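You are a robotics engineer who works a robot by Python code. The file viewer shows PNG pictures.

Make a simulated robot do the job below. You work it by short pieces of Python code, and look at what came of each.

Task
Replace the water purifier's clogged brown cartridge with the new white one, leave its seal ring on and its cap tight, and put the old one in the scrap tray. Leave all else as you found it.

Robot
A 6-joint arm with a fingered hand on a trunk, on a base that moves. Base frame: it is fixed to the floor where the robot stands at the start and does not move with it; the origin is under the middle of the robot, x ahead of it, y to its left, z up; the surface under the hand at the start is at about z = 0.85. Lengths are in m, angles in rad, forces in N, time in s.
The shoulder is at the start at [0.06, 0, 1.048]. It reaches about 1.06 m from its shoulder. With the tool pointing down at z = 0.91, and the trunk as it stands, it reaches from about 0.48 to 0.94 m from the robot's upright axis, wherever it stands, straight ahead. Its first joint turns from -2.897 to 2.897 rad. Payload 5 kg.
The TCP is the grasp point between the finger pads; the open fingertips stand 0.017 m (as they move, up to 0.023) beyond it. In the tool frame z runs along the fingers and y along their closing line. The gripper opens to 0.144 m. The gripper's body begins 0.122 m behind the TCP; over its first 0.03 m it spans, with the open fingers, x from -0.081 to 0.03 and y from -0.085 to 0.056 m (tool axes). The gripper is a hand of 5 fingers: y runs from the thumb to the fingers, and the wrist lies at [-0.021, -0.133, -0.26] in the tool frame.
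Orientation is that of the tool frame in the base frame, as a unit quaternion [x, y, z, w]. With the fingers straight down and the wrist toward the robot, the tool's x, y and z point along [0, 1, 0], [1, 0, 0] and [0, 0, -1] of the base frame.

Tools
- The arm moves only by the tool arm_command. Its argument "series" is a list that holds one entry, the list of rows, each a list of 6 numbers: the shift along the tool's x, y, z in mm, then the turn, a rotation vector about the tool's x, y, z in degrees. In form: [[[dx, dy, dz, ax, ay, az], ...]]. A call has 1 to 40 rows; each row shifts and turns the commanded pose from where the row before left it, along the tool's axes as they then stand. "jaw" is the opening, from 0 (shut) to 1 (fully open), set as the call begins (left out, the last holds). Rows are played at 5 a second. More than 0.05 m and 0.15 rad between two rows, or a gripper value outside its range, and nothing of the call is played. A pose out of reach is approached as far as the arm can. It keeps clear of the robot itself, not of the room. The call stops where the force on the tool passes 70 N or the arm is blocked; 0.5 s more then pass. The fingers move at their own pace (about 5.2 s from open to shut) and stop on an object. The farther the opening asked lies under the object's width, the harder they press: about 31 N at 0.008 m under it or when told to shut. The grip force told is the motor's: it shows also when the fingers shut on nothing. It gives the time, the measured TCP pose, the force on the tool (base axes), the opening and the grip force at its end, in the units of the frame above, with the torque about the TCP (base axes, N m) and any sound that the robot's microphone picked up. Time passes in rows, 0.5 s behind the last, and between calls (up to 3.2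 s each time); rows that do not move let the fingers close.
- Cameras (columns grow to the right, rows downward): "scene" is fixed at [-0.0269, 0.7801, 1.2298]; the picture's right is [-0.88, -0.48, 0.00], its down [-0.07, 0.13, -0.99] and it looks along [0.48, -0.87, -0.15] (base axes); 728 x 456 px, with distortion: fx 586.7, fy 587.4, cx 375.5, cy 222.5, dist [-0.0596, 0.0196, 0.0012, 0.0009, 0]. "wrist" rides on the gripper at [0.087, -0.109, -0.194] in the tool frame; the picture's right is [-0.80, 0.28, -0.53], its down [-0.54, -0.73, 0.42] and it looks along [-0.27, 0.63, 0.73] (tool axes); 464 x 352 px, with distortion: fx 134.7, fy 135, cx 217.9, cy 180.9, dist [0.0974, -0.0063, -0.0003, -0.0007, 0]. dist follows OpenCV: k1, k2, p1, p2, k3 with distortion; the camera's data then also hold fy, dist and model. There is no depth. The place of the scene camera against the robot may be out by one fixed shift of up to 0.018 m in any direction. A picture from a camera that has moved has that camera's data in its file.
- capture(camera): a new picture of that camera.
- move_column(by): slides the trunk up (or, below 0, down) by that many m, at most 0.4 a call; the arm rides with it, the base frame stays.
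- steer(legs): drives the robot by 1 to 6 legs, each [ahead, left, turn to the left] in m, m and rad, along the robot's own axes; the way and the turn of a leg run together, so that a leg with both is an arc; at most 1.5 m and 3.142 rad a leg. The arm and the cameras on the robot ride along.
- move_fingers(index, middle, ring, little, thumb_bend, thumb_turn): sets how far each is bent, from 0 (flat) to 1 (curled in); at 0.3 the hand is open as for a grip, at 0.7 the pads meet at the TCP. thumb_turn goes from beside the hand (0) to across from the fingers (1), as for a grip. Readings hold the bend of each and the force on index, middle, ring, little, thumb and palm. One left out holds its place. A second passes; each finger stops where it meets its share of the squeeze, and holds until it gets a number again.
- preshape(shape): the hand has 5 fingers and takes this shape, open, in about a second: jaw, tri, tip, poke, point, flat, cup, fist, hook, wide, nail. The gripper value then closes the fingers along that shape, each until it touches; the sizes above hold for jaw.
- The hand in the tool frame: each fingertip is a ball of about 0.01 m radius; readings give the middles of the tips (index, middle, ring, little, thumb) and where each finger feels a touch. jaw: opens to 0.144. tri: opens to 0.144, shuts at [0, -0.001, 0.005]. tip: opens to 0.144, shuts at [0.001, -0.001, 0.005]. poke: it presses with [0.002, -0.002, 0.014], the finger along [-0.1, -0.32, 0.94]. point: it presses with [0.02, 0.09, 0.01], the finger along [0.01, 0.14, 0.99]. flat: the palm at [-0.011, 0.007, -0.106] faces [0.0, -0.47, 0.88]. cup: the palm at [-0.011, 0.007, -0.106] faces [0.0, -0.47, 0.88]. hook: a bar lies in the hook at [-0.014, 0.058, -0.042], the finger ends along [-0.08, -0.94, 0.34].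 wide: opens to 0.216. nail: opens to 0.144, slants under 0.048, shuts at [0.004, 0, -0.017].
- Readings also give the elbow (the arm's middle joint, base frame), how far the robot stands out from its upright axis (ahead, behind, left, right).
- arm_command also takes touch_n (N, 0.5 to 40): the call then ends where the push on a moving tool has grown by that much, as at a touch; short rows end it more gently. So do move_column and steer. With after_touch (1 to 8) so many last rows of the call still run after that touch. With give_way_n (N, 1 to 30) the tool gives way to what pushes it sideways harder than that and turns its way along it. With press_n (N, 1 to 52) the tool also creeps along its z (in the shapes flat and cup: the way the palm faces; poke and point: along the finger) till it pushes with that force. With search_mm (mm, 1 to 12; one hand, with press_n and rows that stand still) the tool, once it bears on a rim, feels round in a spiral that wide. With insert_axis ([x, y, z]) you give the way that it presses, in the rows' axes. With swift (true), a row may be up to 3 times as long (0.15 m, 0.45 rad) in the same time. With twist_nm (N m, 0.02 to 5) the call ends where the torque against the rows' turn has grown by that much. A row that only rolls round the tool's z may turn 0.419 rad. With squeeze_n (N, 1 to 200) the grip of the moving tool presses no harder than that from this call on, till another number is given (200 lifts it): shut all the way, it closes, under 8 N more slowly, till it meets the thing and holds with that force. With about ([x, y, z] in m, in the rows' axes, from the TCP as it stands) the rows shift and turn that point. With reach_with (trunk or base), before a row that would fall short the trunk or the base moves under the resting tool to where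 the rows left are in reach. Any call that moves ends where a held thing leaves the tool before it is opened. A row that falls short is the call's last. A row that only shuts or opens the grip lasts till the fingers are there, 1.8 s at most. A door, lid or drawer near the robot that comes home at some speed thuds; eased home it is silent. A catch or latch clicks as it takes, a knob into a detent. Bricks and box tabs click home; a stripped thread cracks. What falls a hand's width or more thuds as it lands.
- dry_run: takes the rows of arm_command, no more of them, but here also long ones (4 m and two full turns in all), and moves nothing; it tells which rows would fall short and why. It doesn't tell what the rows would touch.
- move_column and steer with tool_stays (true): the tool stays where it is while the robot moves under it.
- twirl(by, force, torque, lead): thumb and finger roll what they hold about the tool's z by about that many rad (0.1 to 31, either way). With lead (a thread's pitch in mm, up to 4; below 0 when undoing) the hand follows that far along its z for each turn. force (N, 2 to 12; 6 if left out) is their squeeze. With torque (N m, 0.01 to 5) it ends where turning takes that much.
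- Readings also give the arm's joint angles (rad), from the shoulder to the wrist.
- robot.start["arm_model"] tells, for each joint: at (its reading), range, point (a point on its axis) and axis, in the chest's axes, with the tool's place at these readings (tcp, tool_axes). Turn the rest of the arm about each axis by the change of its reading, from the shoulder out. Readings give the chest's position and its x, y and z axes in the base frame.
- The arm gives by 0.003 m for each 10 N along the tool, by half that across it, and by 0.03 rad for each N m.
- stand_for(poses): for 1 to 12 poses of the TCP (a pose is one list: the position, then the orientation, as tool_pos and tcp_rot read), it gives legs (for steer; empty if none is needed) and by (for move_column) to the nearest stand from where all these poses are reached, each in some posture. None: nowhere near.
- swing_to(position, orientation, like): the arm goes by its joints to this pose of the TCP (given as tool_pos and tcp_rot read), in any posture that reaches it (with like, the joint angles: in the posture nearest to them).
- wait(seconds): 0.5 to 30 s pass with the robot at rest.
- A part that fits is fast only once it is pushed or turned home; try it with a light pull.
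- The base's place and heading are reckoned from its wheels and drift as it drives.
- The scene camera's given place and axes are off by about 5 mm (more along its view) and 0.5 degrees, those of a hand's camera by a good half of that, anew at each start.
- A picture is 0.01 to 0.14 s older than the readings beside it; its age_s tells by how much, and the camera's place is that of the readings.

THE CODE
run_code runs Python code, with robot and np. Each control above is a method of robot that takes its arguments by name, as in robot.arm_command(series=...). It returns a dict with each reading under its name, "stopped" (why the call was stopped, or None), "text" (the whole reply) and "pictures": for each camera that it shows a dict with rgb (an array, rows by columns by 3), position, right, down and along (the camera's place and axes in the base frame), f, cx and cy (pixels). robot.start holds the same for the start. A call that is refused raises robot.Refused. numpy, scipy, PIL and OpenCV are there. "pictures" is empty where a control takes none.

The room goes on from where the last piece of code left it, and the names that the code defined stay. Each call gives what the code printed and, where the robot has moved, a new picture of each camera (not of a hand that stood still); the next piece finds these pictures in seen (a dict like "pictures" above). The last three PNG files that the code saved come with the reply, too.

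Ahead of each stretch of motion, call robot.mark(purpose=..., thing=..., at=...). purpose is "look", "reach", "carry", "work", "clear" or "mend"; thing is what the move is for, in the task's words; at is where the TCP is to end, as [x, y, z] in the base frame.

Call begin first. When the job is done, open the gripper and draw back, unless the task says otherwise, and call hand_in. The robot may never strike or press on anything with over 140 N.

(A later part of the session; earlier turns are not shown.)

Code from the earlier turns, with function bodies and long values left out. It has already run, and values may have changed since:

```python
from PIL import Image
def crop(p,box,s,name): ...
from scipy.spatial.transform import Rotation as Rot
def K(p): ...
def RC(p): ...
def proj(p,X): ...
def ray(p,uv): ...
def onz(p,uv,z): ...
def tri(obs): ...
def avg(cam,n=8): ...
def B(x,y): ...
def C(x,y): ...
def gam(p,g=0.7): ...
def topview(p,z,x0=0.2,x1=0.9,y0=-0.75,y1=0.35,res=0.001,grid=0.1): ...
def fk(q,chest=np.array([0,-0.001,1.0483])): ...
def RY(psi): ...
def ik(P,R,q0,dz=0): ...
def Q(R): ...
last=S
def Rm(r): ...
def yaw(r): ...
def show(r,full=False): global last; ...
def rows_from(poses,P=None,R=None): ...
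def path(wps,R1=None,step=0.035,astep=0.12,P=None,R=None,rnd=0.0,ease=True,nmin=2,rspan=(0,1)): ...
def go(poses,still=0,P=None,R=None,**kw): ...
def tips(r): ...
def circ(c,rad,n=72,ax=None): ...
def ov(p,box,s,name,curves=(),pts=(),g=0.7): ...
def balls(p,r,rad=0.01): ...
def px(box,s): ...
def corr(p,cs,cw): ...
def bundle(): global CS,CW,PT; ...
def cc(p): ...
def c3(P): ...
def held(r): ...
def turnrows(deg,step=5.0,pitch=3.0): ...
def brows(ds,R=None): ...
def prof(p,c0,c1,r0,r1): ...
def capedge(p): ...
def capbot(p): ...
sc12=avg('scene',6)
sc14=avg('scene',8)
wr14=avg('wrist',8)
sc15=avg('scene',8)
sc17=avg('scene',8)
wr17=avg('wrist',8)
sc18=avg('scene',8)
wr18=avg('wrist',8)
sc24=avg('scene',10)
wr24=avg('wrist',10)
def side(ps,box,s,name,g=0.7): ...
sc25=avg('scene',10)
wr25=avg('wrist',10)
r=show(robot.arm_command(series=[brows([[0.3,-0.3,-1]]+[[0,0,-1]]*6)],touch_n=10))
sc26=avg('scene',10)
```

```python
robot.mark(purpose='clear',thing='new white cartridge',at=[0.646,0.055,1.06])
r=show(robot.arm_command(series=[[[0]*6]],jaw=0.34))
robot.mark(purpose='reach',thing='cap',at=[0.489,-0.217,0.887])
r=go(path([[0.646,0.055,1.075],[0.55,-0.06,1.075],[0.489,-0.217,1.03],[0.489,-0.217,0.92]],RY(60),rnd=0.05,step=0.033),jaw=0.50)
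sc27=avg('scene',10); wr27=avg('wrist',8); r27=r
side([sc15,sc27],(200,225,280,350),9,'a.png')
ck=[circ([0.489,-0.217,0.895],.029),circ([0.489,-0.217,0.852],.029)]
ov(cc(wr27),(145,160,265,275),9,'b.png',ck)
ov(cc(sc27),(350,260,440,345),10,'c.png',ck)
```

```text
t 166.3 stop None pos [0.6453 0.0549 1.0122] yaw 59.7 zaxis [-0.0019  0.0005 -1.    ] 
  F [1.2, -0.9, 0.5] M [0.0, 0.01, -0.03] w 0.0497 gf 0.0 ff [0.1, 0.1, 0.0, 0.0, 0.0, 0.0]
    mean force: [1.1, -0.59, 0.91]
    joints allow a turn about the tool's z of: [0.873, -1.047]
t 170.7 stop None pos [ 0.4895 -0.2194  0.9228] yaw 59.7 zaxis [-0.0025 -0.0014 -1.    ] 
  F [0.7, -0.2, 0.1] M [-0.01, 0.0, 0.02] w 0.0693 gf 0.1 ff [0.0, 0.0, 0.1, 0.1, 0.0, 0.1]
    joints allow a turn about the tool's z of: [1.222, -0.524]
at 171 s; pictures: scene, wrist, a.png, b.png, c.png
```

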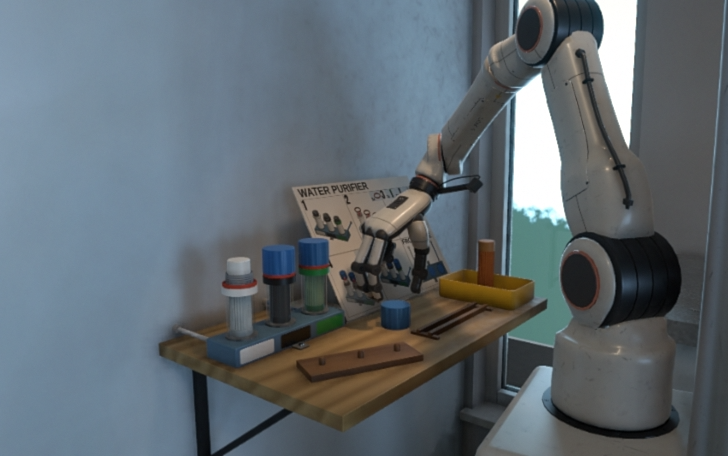

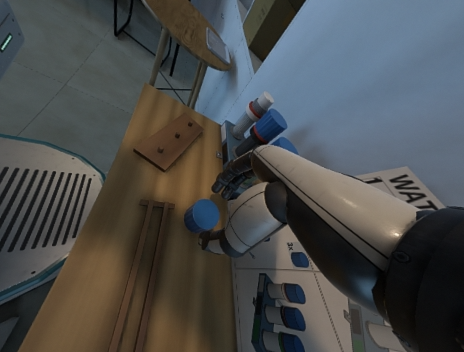

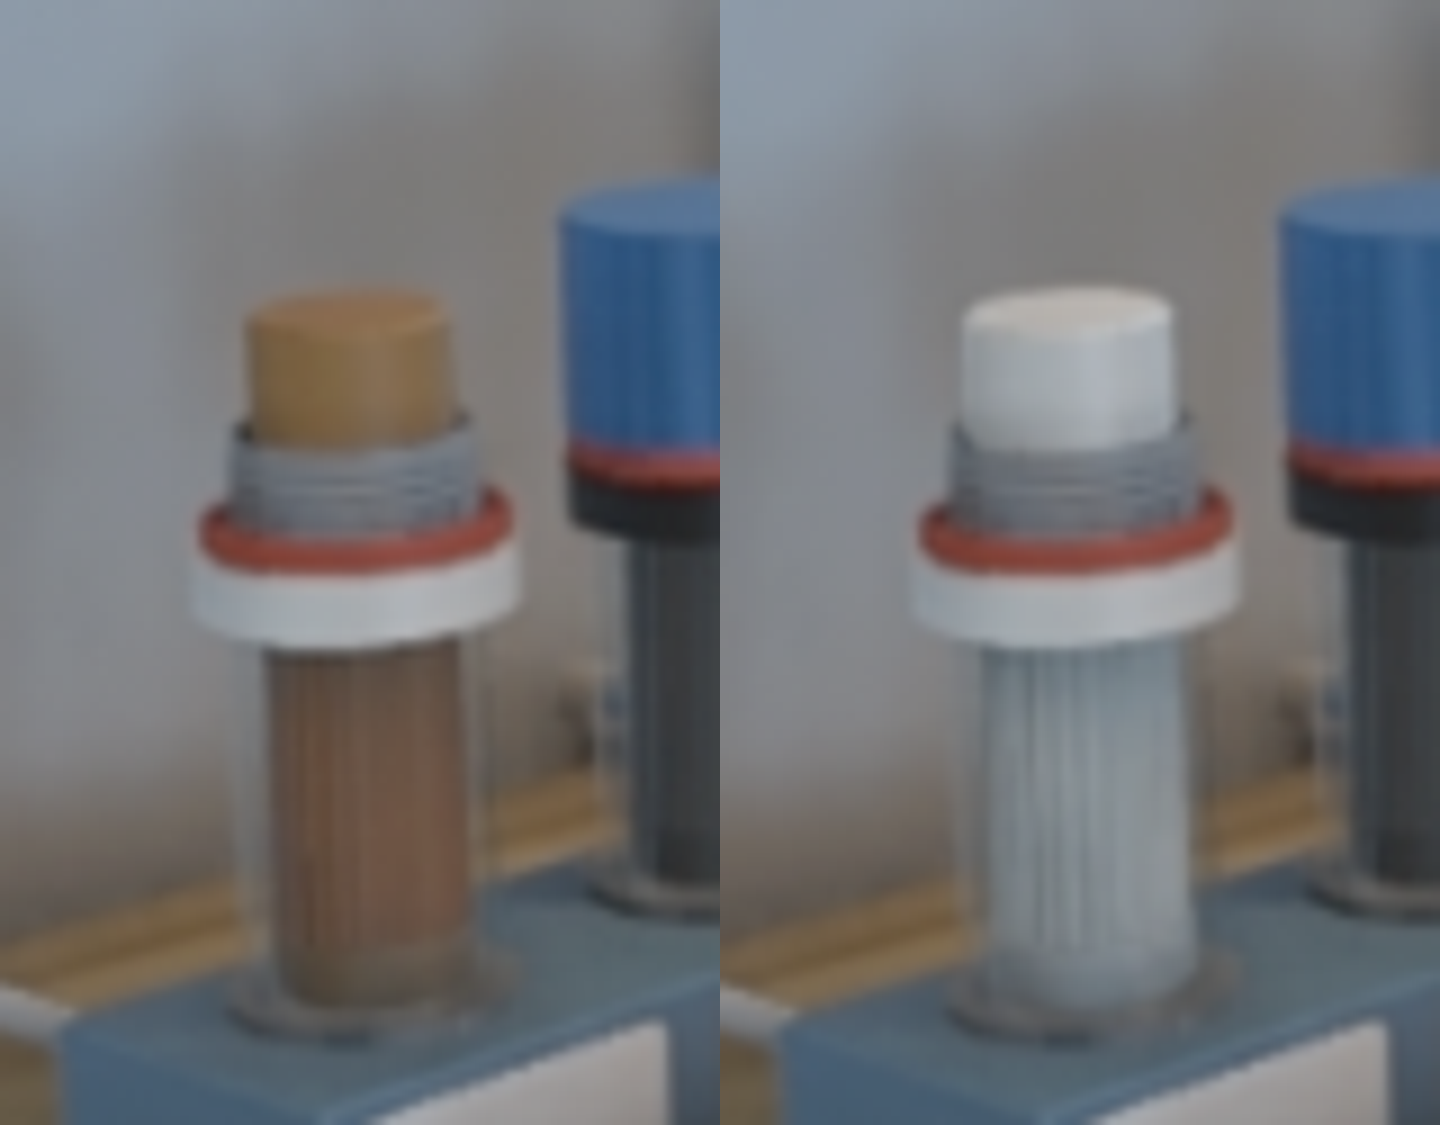

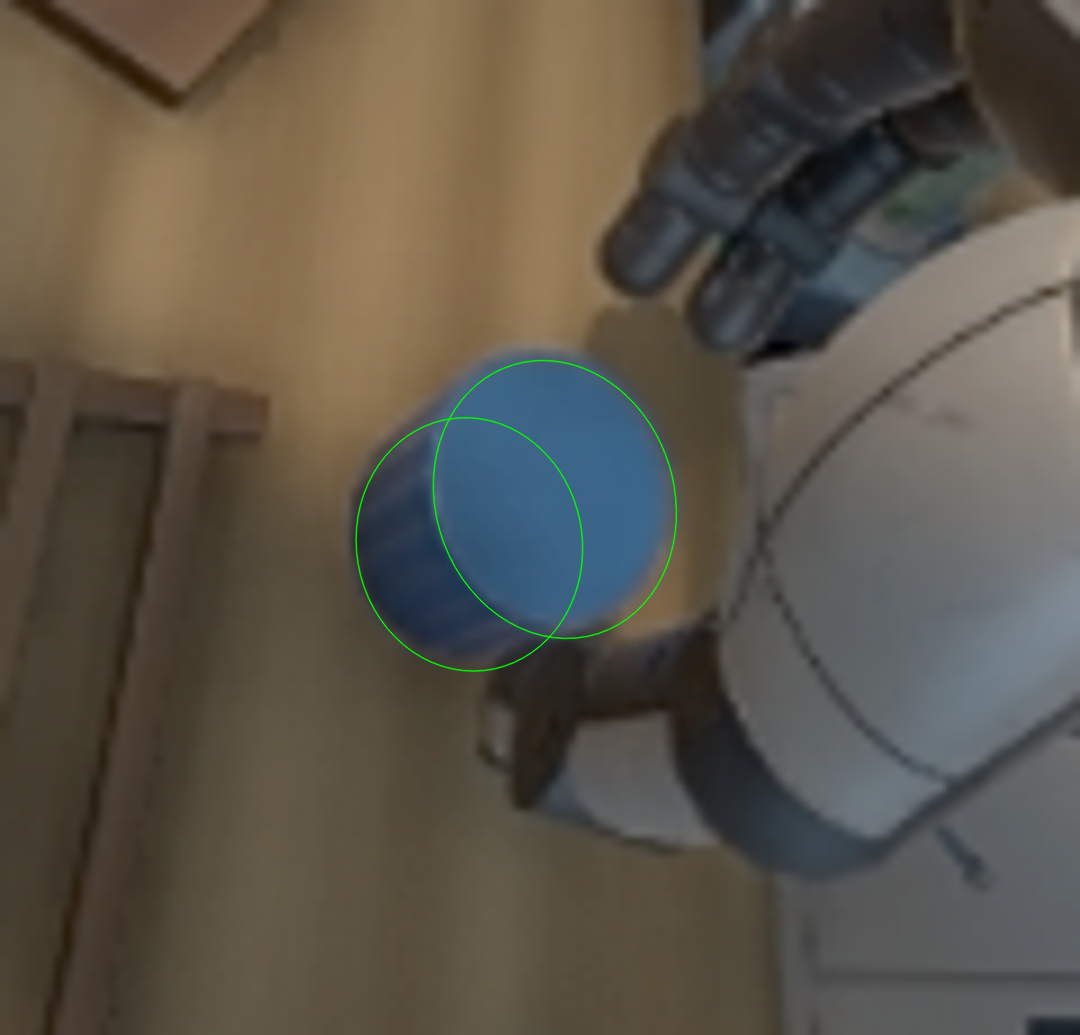

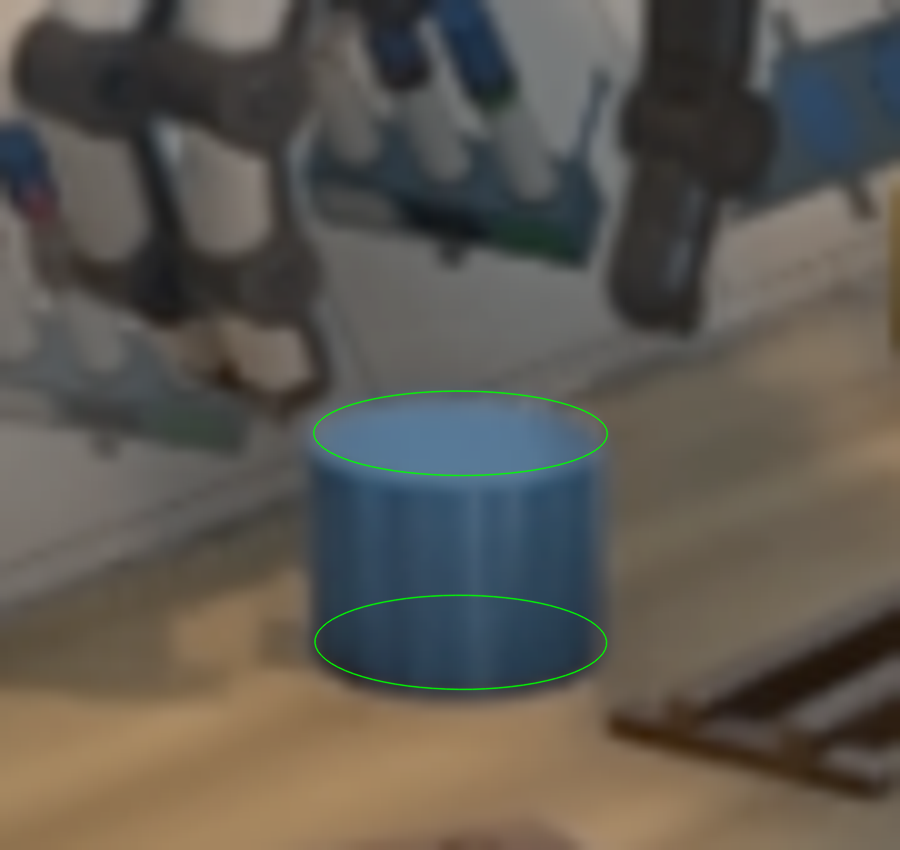

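```python
robot.mark(purpose='reach',thing='cap',at=[0.4888,-0.216,0.886])
r=go(path([[0.4888,-0.216,0.908],[0.4888,-0.216,0.886]],RY(60),step=0.01,rnd=0.008),jaw=0.46)
r=show(robot.arm_command(series=[[[0]*6,[0]*6]],jaw=0.0,squeeze_n=25)); print(held(r),r['fingertips'])
assert min(np.array(r['finger forces'])[[0,1,4]])>4
r28=r
robot.mark(purpose='carry',thing='cap',at=[0.645,0.054,1.026])
r=go(path([[0.489,-0.216,1.03],[0.555,-0.06,1.092],[0.645,0.054,1.092],[0.645,0.054,1.068]],RY(100),rnd=0.055,step=0.028,rspan=(0.35,0.92)),still=1); print(held(r))
sc29=avg('scene',10); wr29=avg('wrist',10); r29=r
side([sc14,sc29],(200,200,280,305),10,'a.png')
side([wr14,wr29],(170,180,240,250),12,'b.png')
```

```text
t 172.4 stop None pos [ 0.489  -0.2148  0.8862] yaw 60.3 zaxis [-0.0019  0.0005 -1.    ] 
  F [0.1, 1.0, -0.2] M [0.01, -0.02, -0.01] w 0.0666 gf 0.0 ff [0.0, 0.1, 0.1, 0.1, 0.1, 0.0]
    joints allow a turn about the tool's z of: [1.222, -0.524]
t 174.3 stop None pos [ 0.4891 -0.2149  0.886 ] yaw 60.3 zaxis [-0.0019  0.0005 -1.    ] 
  F [-0.4, 0.3, 0.2] M [-0.05, -0.02, 0.01] w 0.0478 gf 24.6 ff [11.2, 11.6, 0.0, 0.0, 23.9, 0.0]
    mean force: [0.12, -0.05, 0.01]
    touch: [[0.0103, 0.0255, 0.0054], [-0.009, 0.0273, 0.0044], -, -, [-0.0002, -0.0289, 0.0036]]
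    joints allow a turn about the tool's z of: [1.222, -0.524]
(array([-0.0031, -0.0008]), np.float64(0.03653009104511856), array([ 0.4914, -0.2171,  0.881 ])) [[0.0128, 0.0321, 0.0044], [-0.013, 0.0344, 0.0058], [-0.0356, -0.01, -0.0889], [-0.0519, -0.0092, -0.097], [-0.0004, -0.0372, 0.0042]]
t 179.3 stop None pos [0.6445 0.0547 1.0674] yaw 99.9 zaxis [ 0.0078  0.0027 -1.    ] 
  F [0.7, 0.8, 0.1] M [-0.01, 0.02, 0.0] w 0.0478 gf 24.9 ff [11.1, 11.6, 0.0, 0.0, 23.7, 0.0]
    touch: [[0.0098, 0.0268, 0.0046], [-0.0082, 0.0275, 0.005], -, -, [0.0, -0.0286, 0.0042]]
    joints allow a turn about the tool's z of: [3.84, -0.349]
(array([-0.0031, -0.0008]), np.float64(0.03653009104511856), array([0.6478, 0.0545, 1.0624]))
at 179 s; pictures: scene, wrist, a.png, b.png
```

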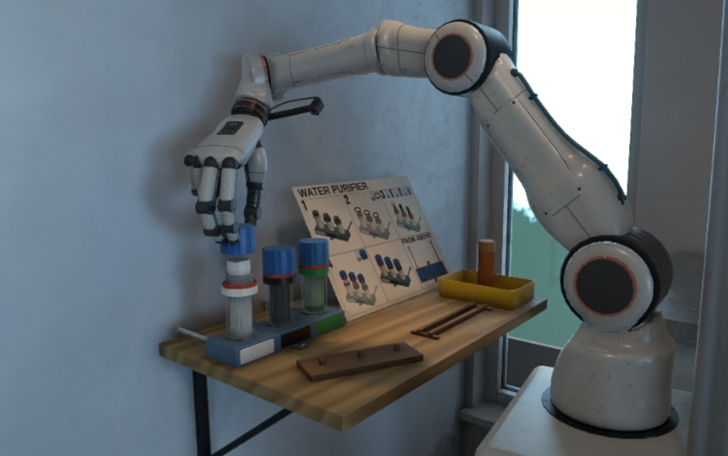

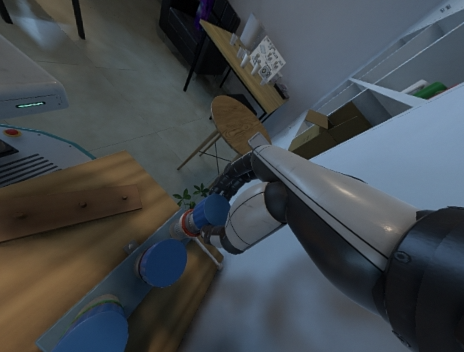

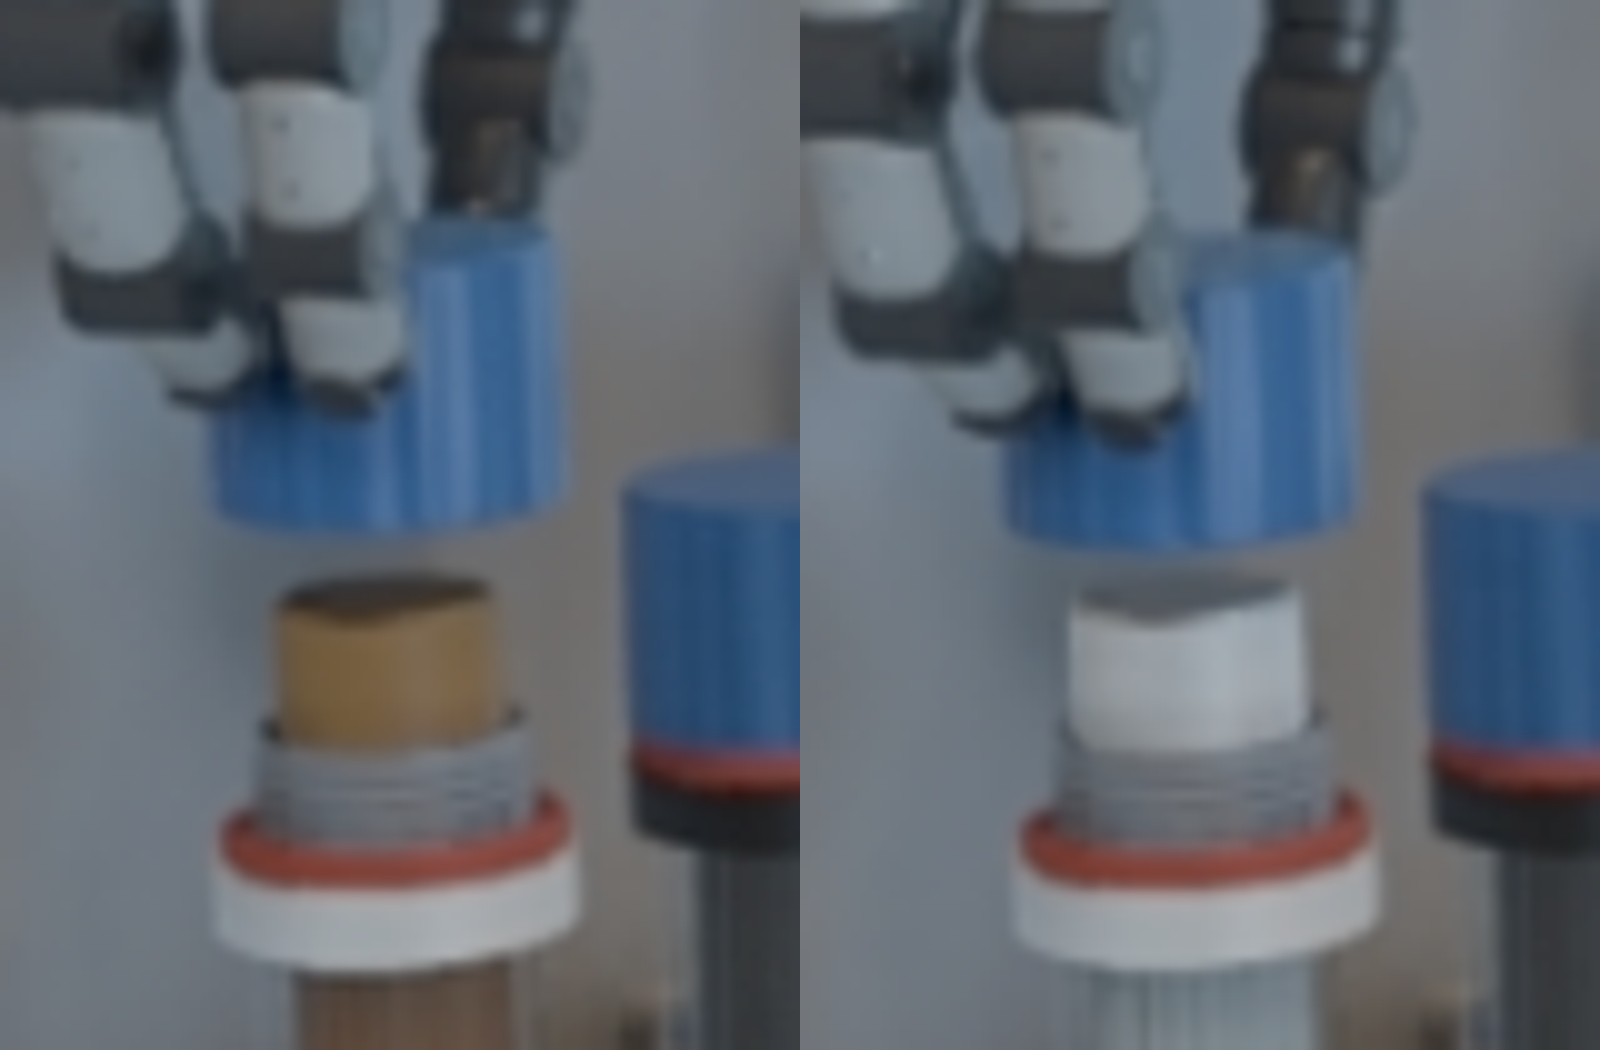

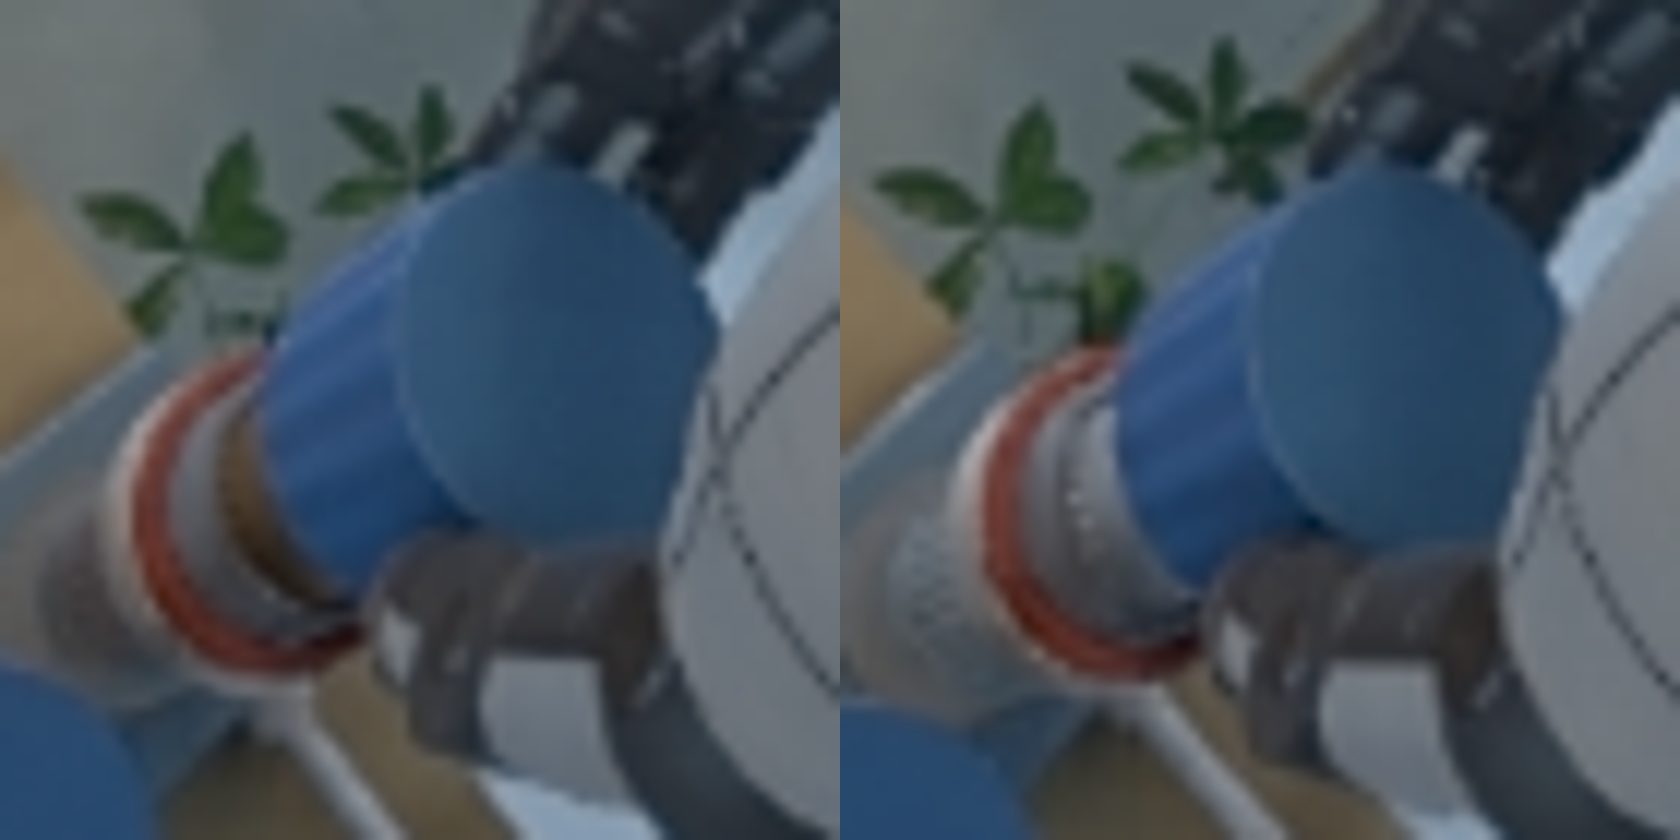

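```python
robot.mark(purpose='carry',thing='cap onto the neck',at=[0.644,0.0545,1.025])
rows=brows([[-0.3,-0.1,-3],[-0.3,-0.1,-5]]+[[0,0,-5]]*4+[[0,0,-3]]*3+[[0,0,-2]]*8)
dr=0.7*Rot.from_matrix(Rm(last).T@RY(yaw(last))).as_rotvec(degrees=True)
for k in range(2): rows[k][3:]=[float(v) for v in dr/2]
r=show(robot.arm_command(series=[rows],touch_n=5)); print(held(r))
sc30=avg('scene',10); wr30=avg('wrist',6); r30=r
side([sc12,sc30],(200,200,280,305),10,'a.png')
```

```text
t 182.6 stop stopped in row 14: the force on the tool changed by as much as was asked; the commanded pose now lies on the row's line, as far along as the tool got pos [0.6442 0.0548 1.0252] yaw 100.1 zaxis [ 0.  0. -1.] 
  F [3.8, 1.5, -0.3] M [0.03, -0.02, -0.03] w 0.0477 gf 25.1 ff [12.1, 14.6, 0.1, 0.0, 24.2, 0.0]
    touch: [[0.0089, 0.0263, 0.0048], [-0.0105, 0.0267, 0.0063], -, -, [-0.001, -0.0294, 0.0043]]
    joints allow a turn about the tool's z of: [4.014, -0.349]
    stopped in row 14: the force on the tool changed by as much as was asked; the commanded pose now lies on the row's line, as far along as the tool got
(array([-0.0037, -0.0009]), np.float64(0.03647681813978867), array([0.648 , 0.0546, 1.0202]))
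at 183 s; pictures: scene, wrist, a.png
```

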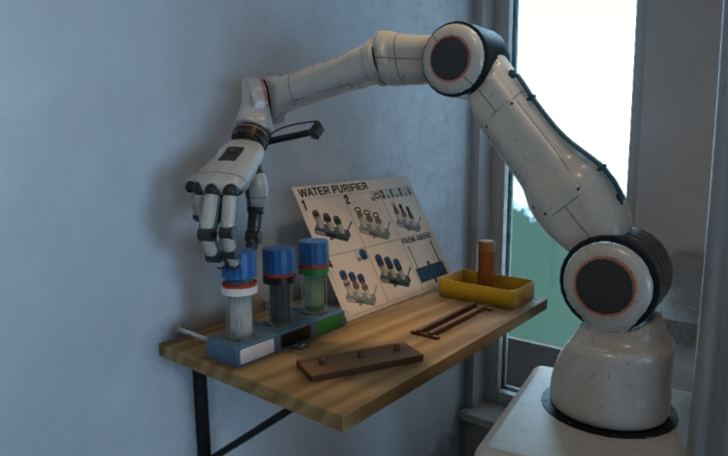

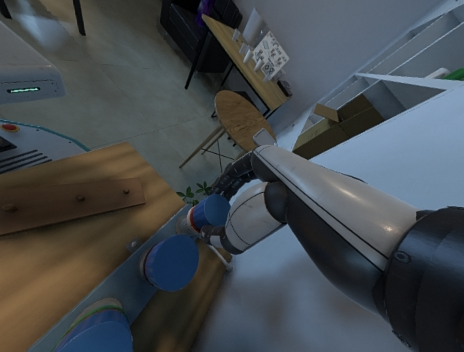

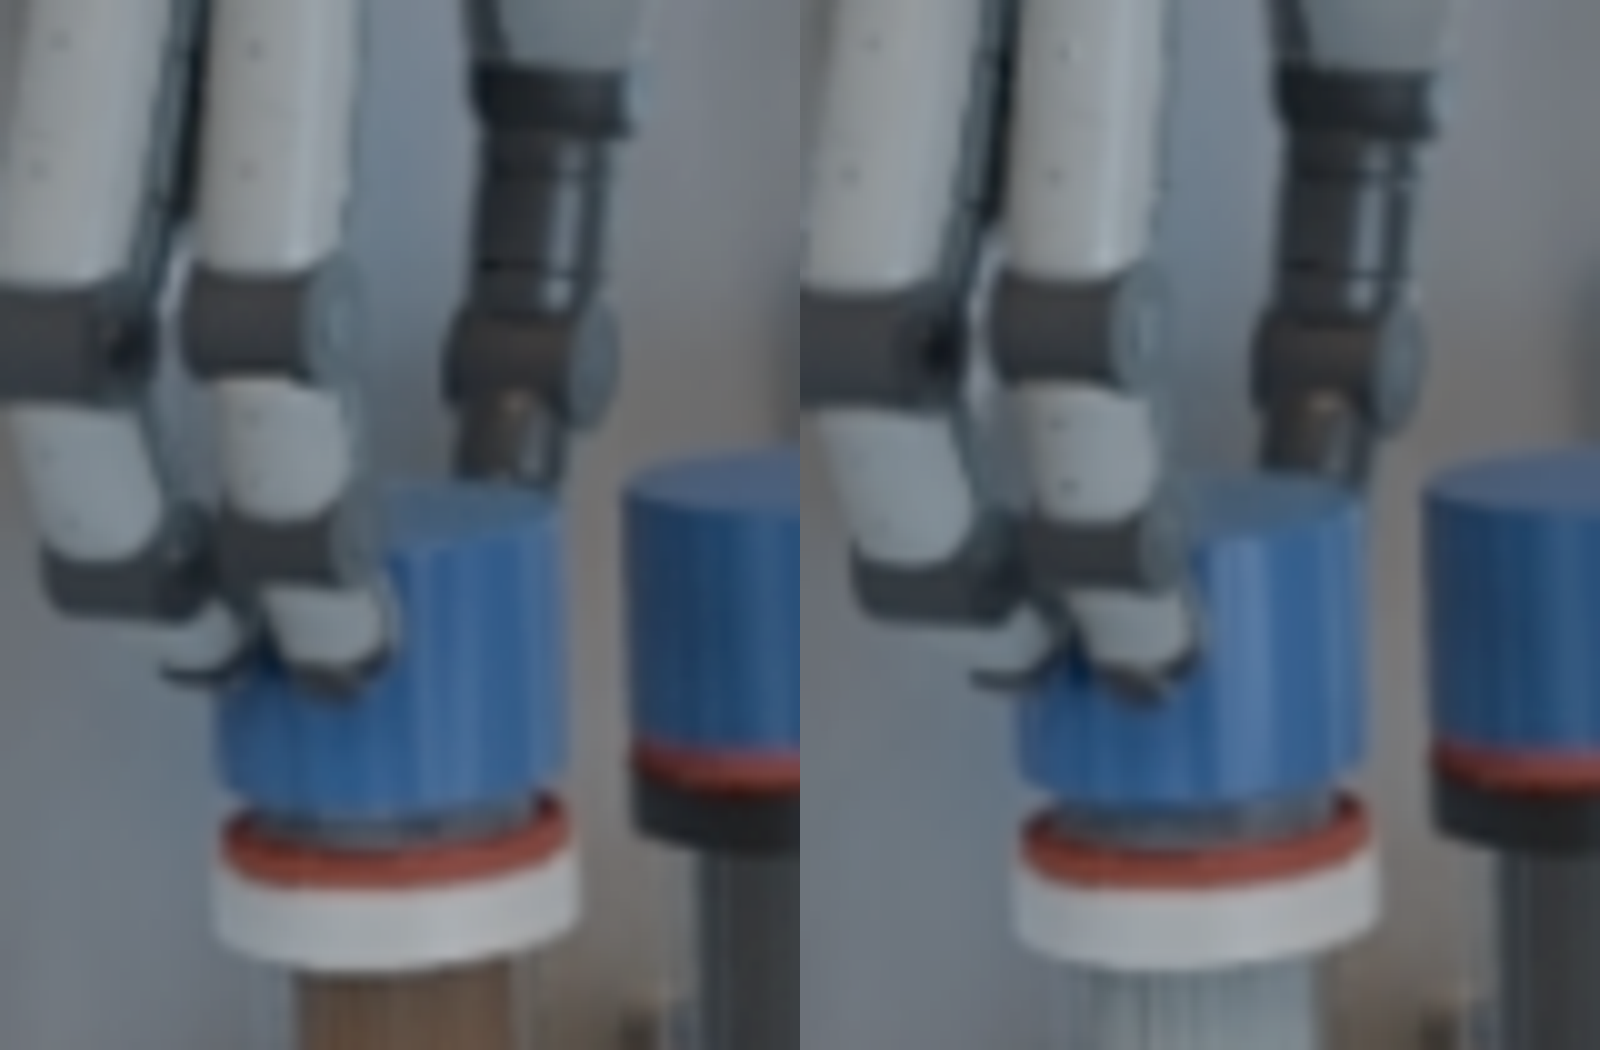

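```python
robot.mark(purpose='work',thing='cap',at=[0.645,0.054,1.024])
rows=brows([[0.5,0.2,-0.5],[0.4,0.2,-0.5]])+turnrows(-155,step=6,pitch=3)
r=show(robot.arm_command(series=[rows],about=[-0.001,-0.001,0],press_n=5,twist_nm=0.5)); print(held(r))
sc31=avg('scene',10); r31=r
side([sc30,sc31],(200,200,290,305),9,'a.png'); print(capbot(sc30),capbot(sc31))
```

```text
t 188.9 stop None pos [0.6465 0.0533 1.0238] yaw -54.5 zaxis [ 0.0037 -0.0051 -1.    ] 
  F [1.9, 1.6, 6.8] M [0.03, 0.03, -0.01] w 0.0477 gf 24.4 ff [13.2, 13.8, 0.0, 0.0, 25.3, 0.1]
    touch: [[0.0091, 0.0259, 0.0049], [-0.009, 0.0269, 0.0055], -, -, [-0.0008, -0.0299, 0.0045]]
    joints allow a turn about the tool's z of: [1.396, -2.967]
(array([-0.0034, -0.0009]), np.float64(0.03638047974261221), array([0.6432, 0.0521, 1.0188]))
280.5539679903166 280.7812787231646
at 189 s; pictures: scene, wrist, a.png
```

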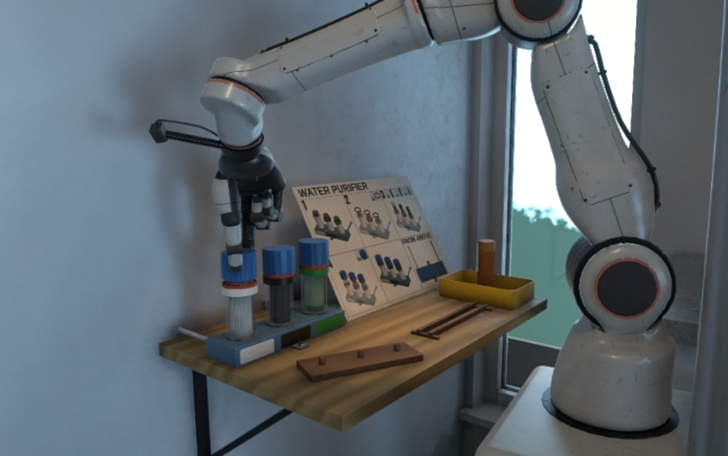

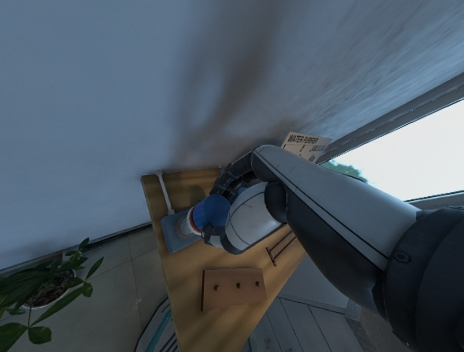

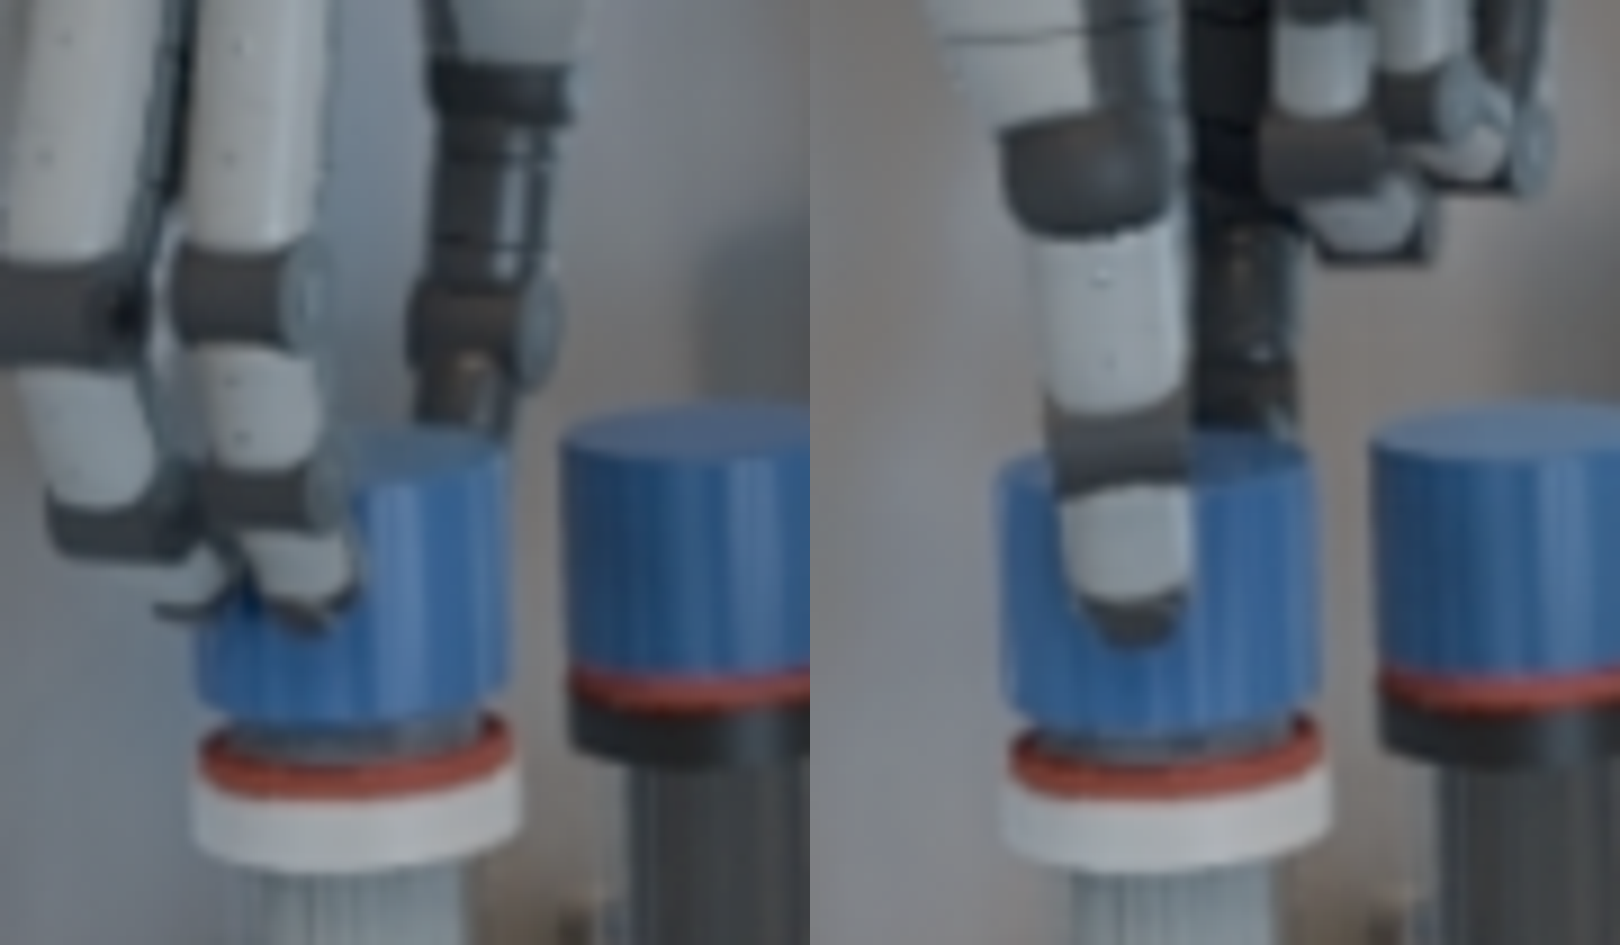

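```python
TOT=155
def regrip(to=100,z=1.024,jaw=0.45,sq=25):
    F=np.array(last['wrist_force']); P=np.array(last['tool_pos'])-F*[0.0002,0.0002,0.00045]; R=Rm(last)
    y0=yaw(last); tr=np.cumsum([-w[5] for w in turnrows(to-y0,step=10)])
    T=np.array([0.6452,0.0542,z]); P1=np.array(last['tool_pos'])
    tilt=Rot.from_matrix(R@RY(y0).T).as_rotvec()
    poses=[(P1,R)]*3
    for a in tr:
        s=min(1,a/50); poses.append((P1+(T-P1)*s,Rot.from_rotvec(tilt*(1-0.6*s)).as_matrix()@RY(y0+a)))
    r=show(robot.arm_command(series=[rows_from(poses,P,R)],jaw=jaw)); assert r['stopped'] is None
    r=show(robot.arm_command(series=[[[0]*6]],jaw=0.0,squeeze_n=sq)); return r
def stroke(deg=155,tw=0.5,step=6):
    global TOT
    y0=yaw(last); cy=float(np.clip(held(last)[0][1],-0.002,0.002))
    r=show(robot.arm_command(series=[turnrows(-deg,step=step,pitch=4)],about=[0,cy,0],twist_nm=tw)); TOT+=y0-yaw(r); print('TOTAL',TOT); return r
robot.mark(purpose='work',thing='cap',at=[0.645,0.054,1.022])
regrip(); r=stroke()
sc32=avg('scene',10)
side([sc31,sc32],(200,200,290,305),9,'a.png'); print(capbot(sc32))
```

```text
t 193.5 stop None pos [0.6453 0.0543 1.0245] yaw 99.6 zaxis [-0.0025  0.0058 -1.    ] 
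  F [-0.2, 1.0, 0.9] M [0.01, 0.02, -0.01] w 0.0641 gf 0.1 ff [0.0, 0.0, 0.0, 0.1, 0.0, 0.1]
    joints allow a turn about the tool's z of: [4.014, -0.349]
t 195.0 stop None pos [0.6459 0.0546 1.0243] yaw 99.5 zaxis [-0.0086  0.0073 -0.9999] 
  F [0.7, -1.0, -0.6] M [0.01, 0.0, -0.05] w 0.0487 gf 24.7 ff [11.2, 11.3, 0.1, 0.0, 22.8, 0.0]
    mean force: [0.34, -0.19, -0.06]
    touch: [[0.0092, 0.0267, 0.0055], [-0.0099, 0.0267, 0.0046], -, -, [-0.0006, -0.0275, 0.0042]]
    joints allow a turn about the tool's z of: [4.014, -0.349]
t 201.1 stop None pos [0.6453 0.0553 1.0231] yaw -55.6 zaxis [ 0.0012 -0.0038 -1.    ] 
  F [-0.3, -4.1, 1.0] M [-0.02, -0.01, 0.0] w 0.0482 gf 24.9 ff [12.5, 12.6, 0.0, 0.0, 22.2, 0.0]
    touch: [[0.0104, 0.0266, 0.0047], [-0.0086, 0.0265, 0.0048], -, -, [0.0005, -0.0279, 0.0038]]
    joints allow a turn about the tool's z of: [1.396, -2.967]
TOTAL 310.0744363112567
281.7038914510253
at 201 s; pictures: scene, wrist, a.png
```

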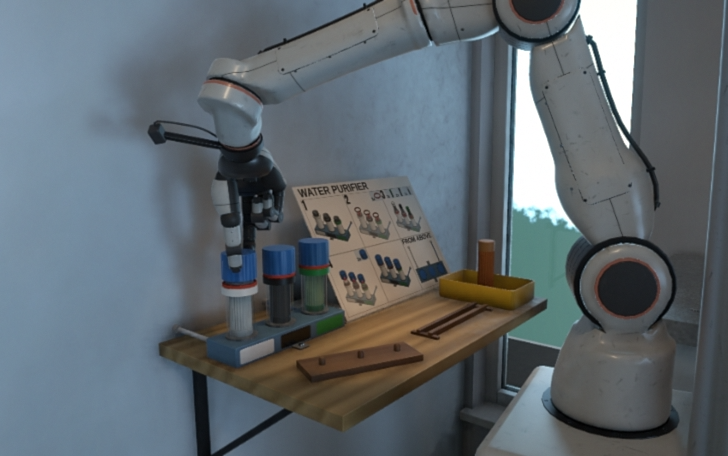

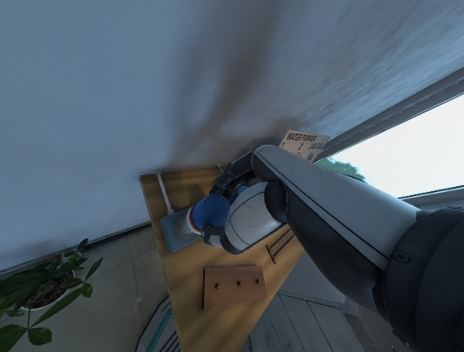

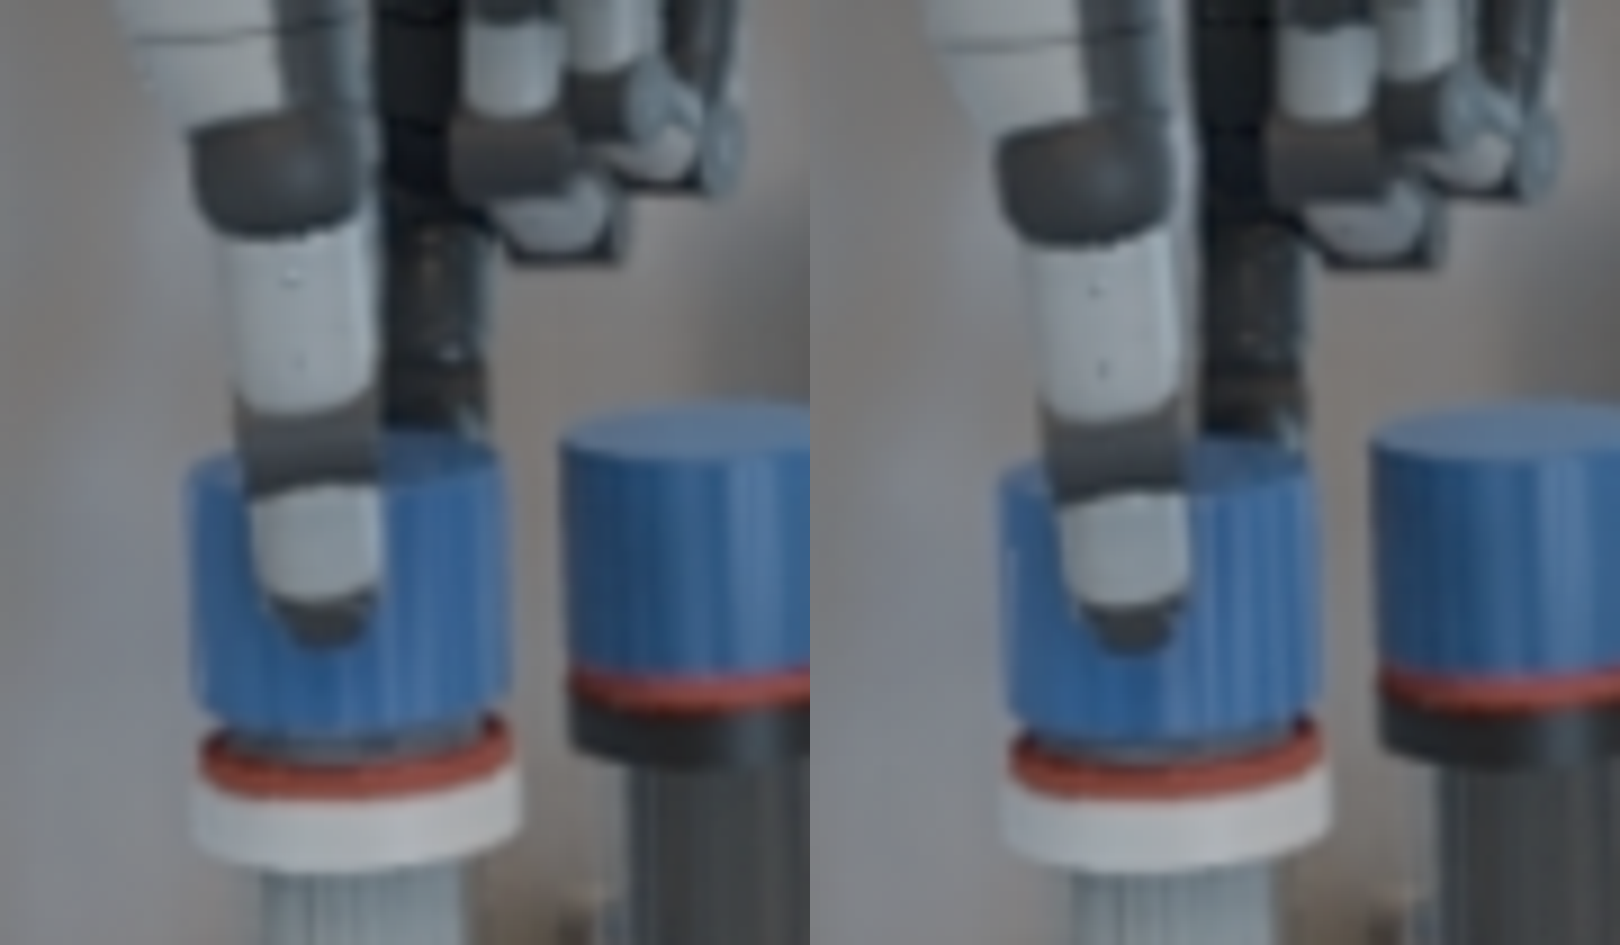

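```python
robot.mark(purpose='work',thing='cap',at=[0.645,0.054,1.019])
for z in [1.023,1.022,1.021]:
    regrip(z=z); r=stroke(step=7)
    if r['stopped'] or np.linalg.norm(r['wrist_force'])>12: break
sc33=avg('scene',10)
side([sc32,sc33],(200,200,290,305),9,'a.png'); print(capbot(sc33))
```

```text
t 206.5 stop None pos [0.6448 0.0526 1.0217] yaw 99.8 zaxis [-0.0042  0.0017 -1.    ] 
  F [0.1, -0.2, -0.3] M [0.05, 0.01, 0.02] w 0.0654 gf 0.2 ff [0.0, 0.1, 0.1, 0.0, 0.0, 0.1]
    joints allow a turn about the tool's z of: [1.571, -0.349]
t 208.0 stop None pos [0.6446 0.0531 1.0217] yaw 99.8 zaxis [-0.0063  0.0035 -1.    ] 
  F [0.1, 1.4, 0.8] M [0.0, 0.01, 0.0] w 0.048 gf 25.2 ff [11.1, 11.7, 0.0, 0.0, 21.8, 0.1]
    mean force: [-0.07, 1.2, 0.28]
    touch: [[0.0096, 0.027, 0.0058], [-0.0106, 0.0286, 0.0055], -, -, [-0.0004, -0.0272, 0.0037]]
    joints allow a turn about the tool's z of: [1.571, -0.349]
t 213.5 stop None pos [0.6463 0.0553 1.0201] yaw -55.2 zaxis [ 0.0038  0.0012 -1.    ] 
  F [4.4, 2.8, -0.2] M [-0.01, -0.01, 0.0] w 0.0478 gf 24.6 ff [12.5, 10.9, 0.1, 0.1, 23.4, 0.0]
    touch: [[0.0104, 0.0254, 0.006], [-0.0087, 0.028, 0.0061], -, -, [-0.0002, -0.0276, 0.0036]]
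    joints allow a turn about the tool's z of: [1.396, -2.967]
TOTAL 465.02582637108617
t 218.1 stop None pos [0.6431 0.0544 1.0216] yaw 99.9 zaxis [-0.0018 -0.0022 -1.    ] 
  F [0.8, -0.3, -0.7] M [-0.03, 0.02, -0.04] w 0.0643 gf 0.0 ff [0.0, 0.0, 0.0, 0.0, 0.0, 0.1]
    joints allow a turn about the tool's z of: [4.014, -0.349]
t 219.6 stop None pos [0.6434 0.0544 1.0214] yaw 100.0 zaxis [-0.006  -0.0005 -1.    ] 
  F [0.0, 0.7, 0.5] M [0.05, -0.03, -0.01] w 0.0487 gf 25.3 ff [10.9, 13.3, 0.1, 0.0, 22.6, 0.1]
    mean force: [0.06, 0.66, -0.23]
    touch: [[0.0083, 0.0253, 0.0053], [-0.0101, 0.0283, 0.005], -, -, [-0.0005, -0.0275, 0.0045]]
    joints allow a turn about the tool's z of: [4.014, -0.349]
t 224.9 stop None pos [0.6474 0.0558 1.0202] yaw -54.7 zaxis [ 0.0057  0.0018 -1.    ] 
  F [5.4, 1.5, -0.5] M [-0.08, -0.1, 0.04] w 0.0475 gf 24.8 ff [12.2, 12.5, 0.1, 0.0, 23.2, 0.1]
    touch: [[0.01, 0.0265, 0.0062], [-0.0097, 0.0276, 0.0059], -, -, [0.0004, -0.0281, 0.0045]]
    joints allow a turn about the tool's z of: [1.396, -2.967]
TOTAL 619.7347659487111
t 229.5 stop None pos [0.643  0.0513 1.0191] yaw 99.9 zaxis [-0.0101  0.0011 -0.9999] 
  F [-0.1, 0.2, -0.1] M [-0.05, 0.03, -0.02] w 0.0642 gf 0.0 ff [0.1, 0.0, 0.0, 0.0, 0.0, 0.0]
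    joints allow a turn about the tool's z of: [4.014, -0.349]
t 231.0 stop None pos [0.644  0.0521 1.02  ] yaw 99.8 zaxis [-0.01   -0.0009 -0.9999] 
  F [-0.2, 2.7, 0.2] M [-0.01, -0.02, 0.0] w 0.0484 gf 24.3 ff [12.2, 11.7, 0.1, 0.0, 22.4, 0.0]
    mean force: [-0.25, 1.32, -0.05]
    touch: [[0.01, 0.0263, 0.0056], [-0.0114, 0.0295, 0.0048], -, -, [-0.0001, -0.0274, 0.0042]]
    joints allow a turn about the tool's z of: [4.014, -0.349]
t 236.3 stop None pos [0.6457 0.0551 1.0177] yaw -54.8 zaxis [ 0.0007  0.0044 -1.    ] 
  F [10.4, 9.3, -0.3] M [0.04, -0.07, 0.02] w 0.0468 gf 24.5 ff [14.4, 10.0, 0.0, 0.0, 24.8, 0.0]
    touch: [[0.0113, 0.0273, 0.0064], [-0.0096, 0.0293, 0.0066], -, -, [0.0019, -0.0268, 0.0039]]
    joints allow a turn about the tool's z of: [1.396, -2.967]
TOTAL 774.3238040026653
283.17857606367755
at 236 s; pictures: scene, wrist, a.png
```

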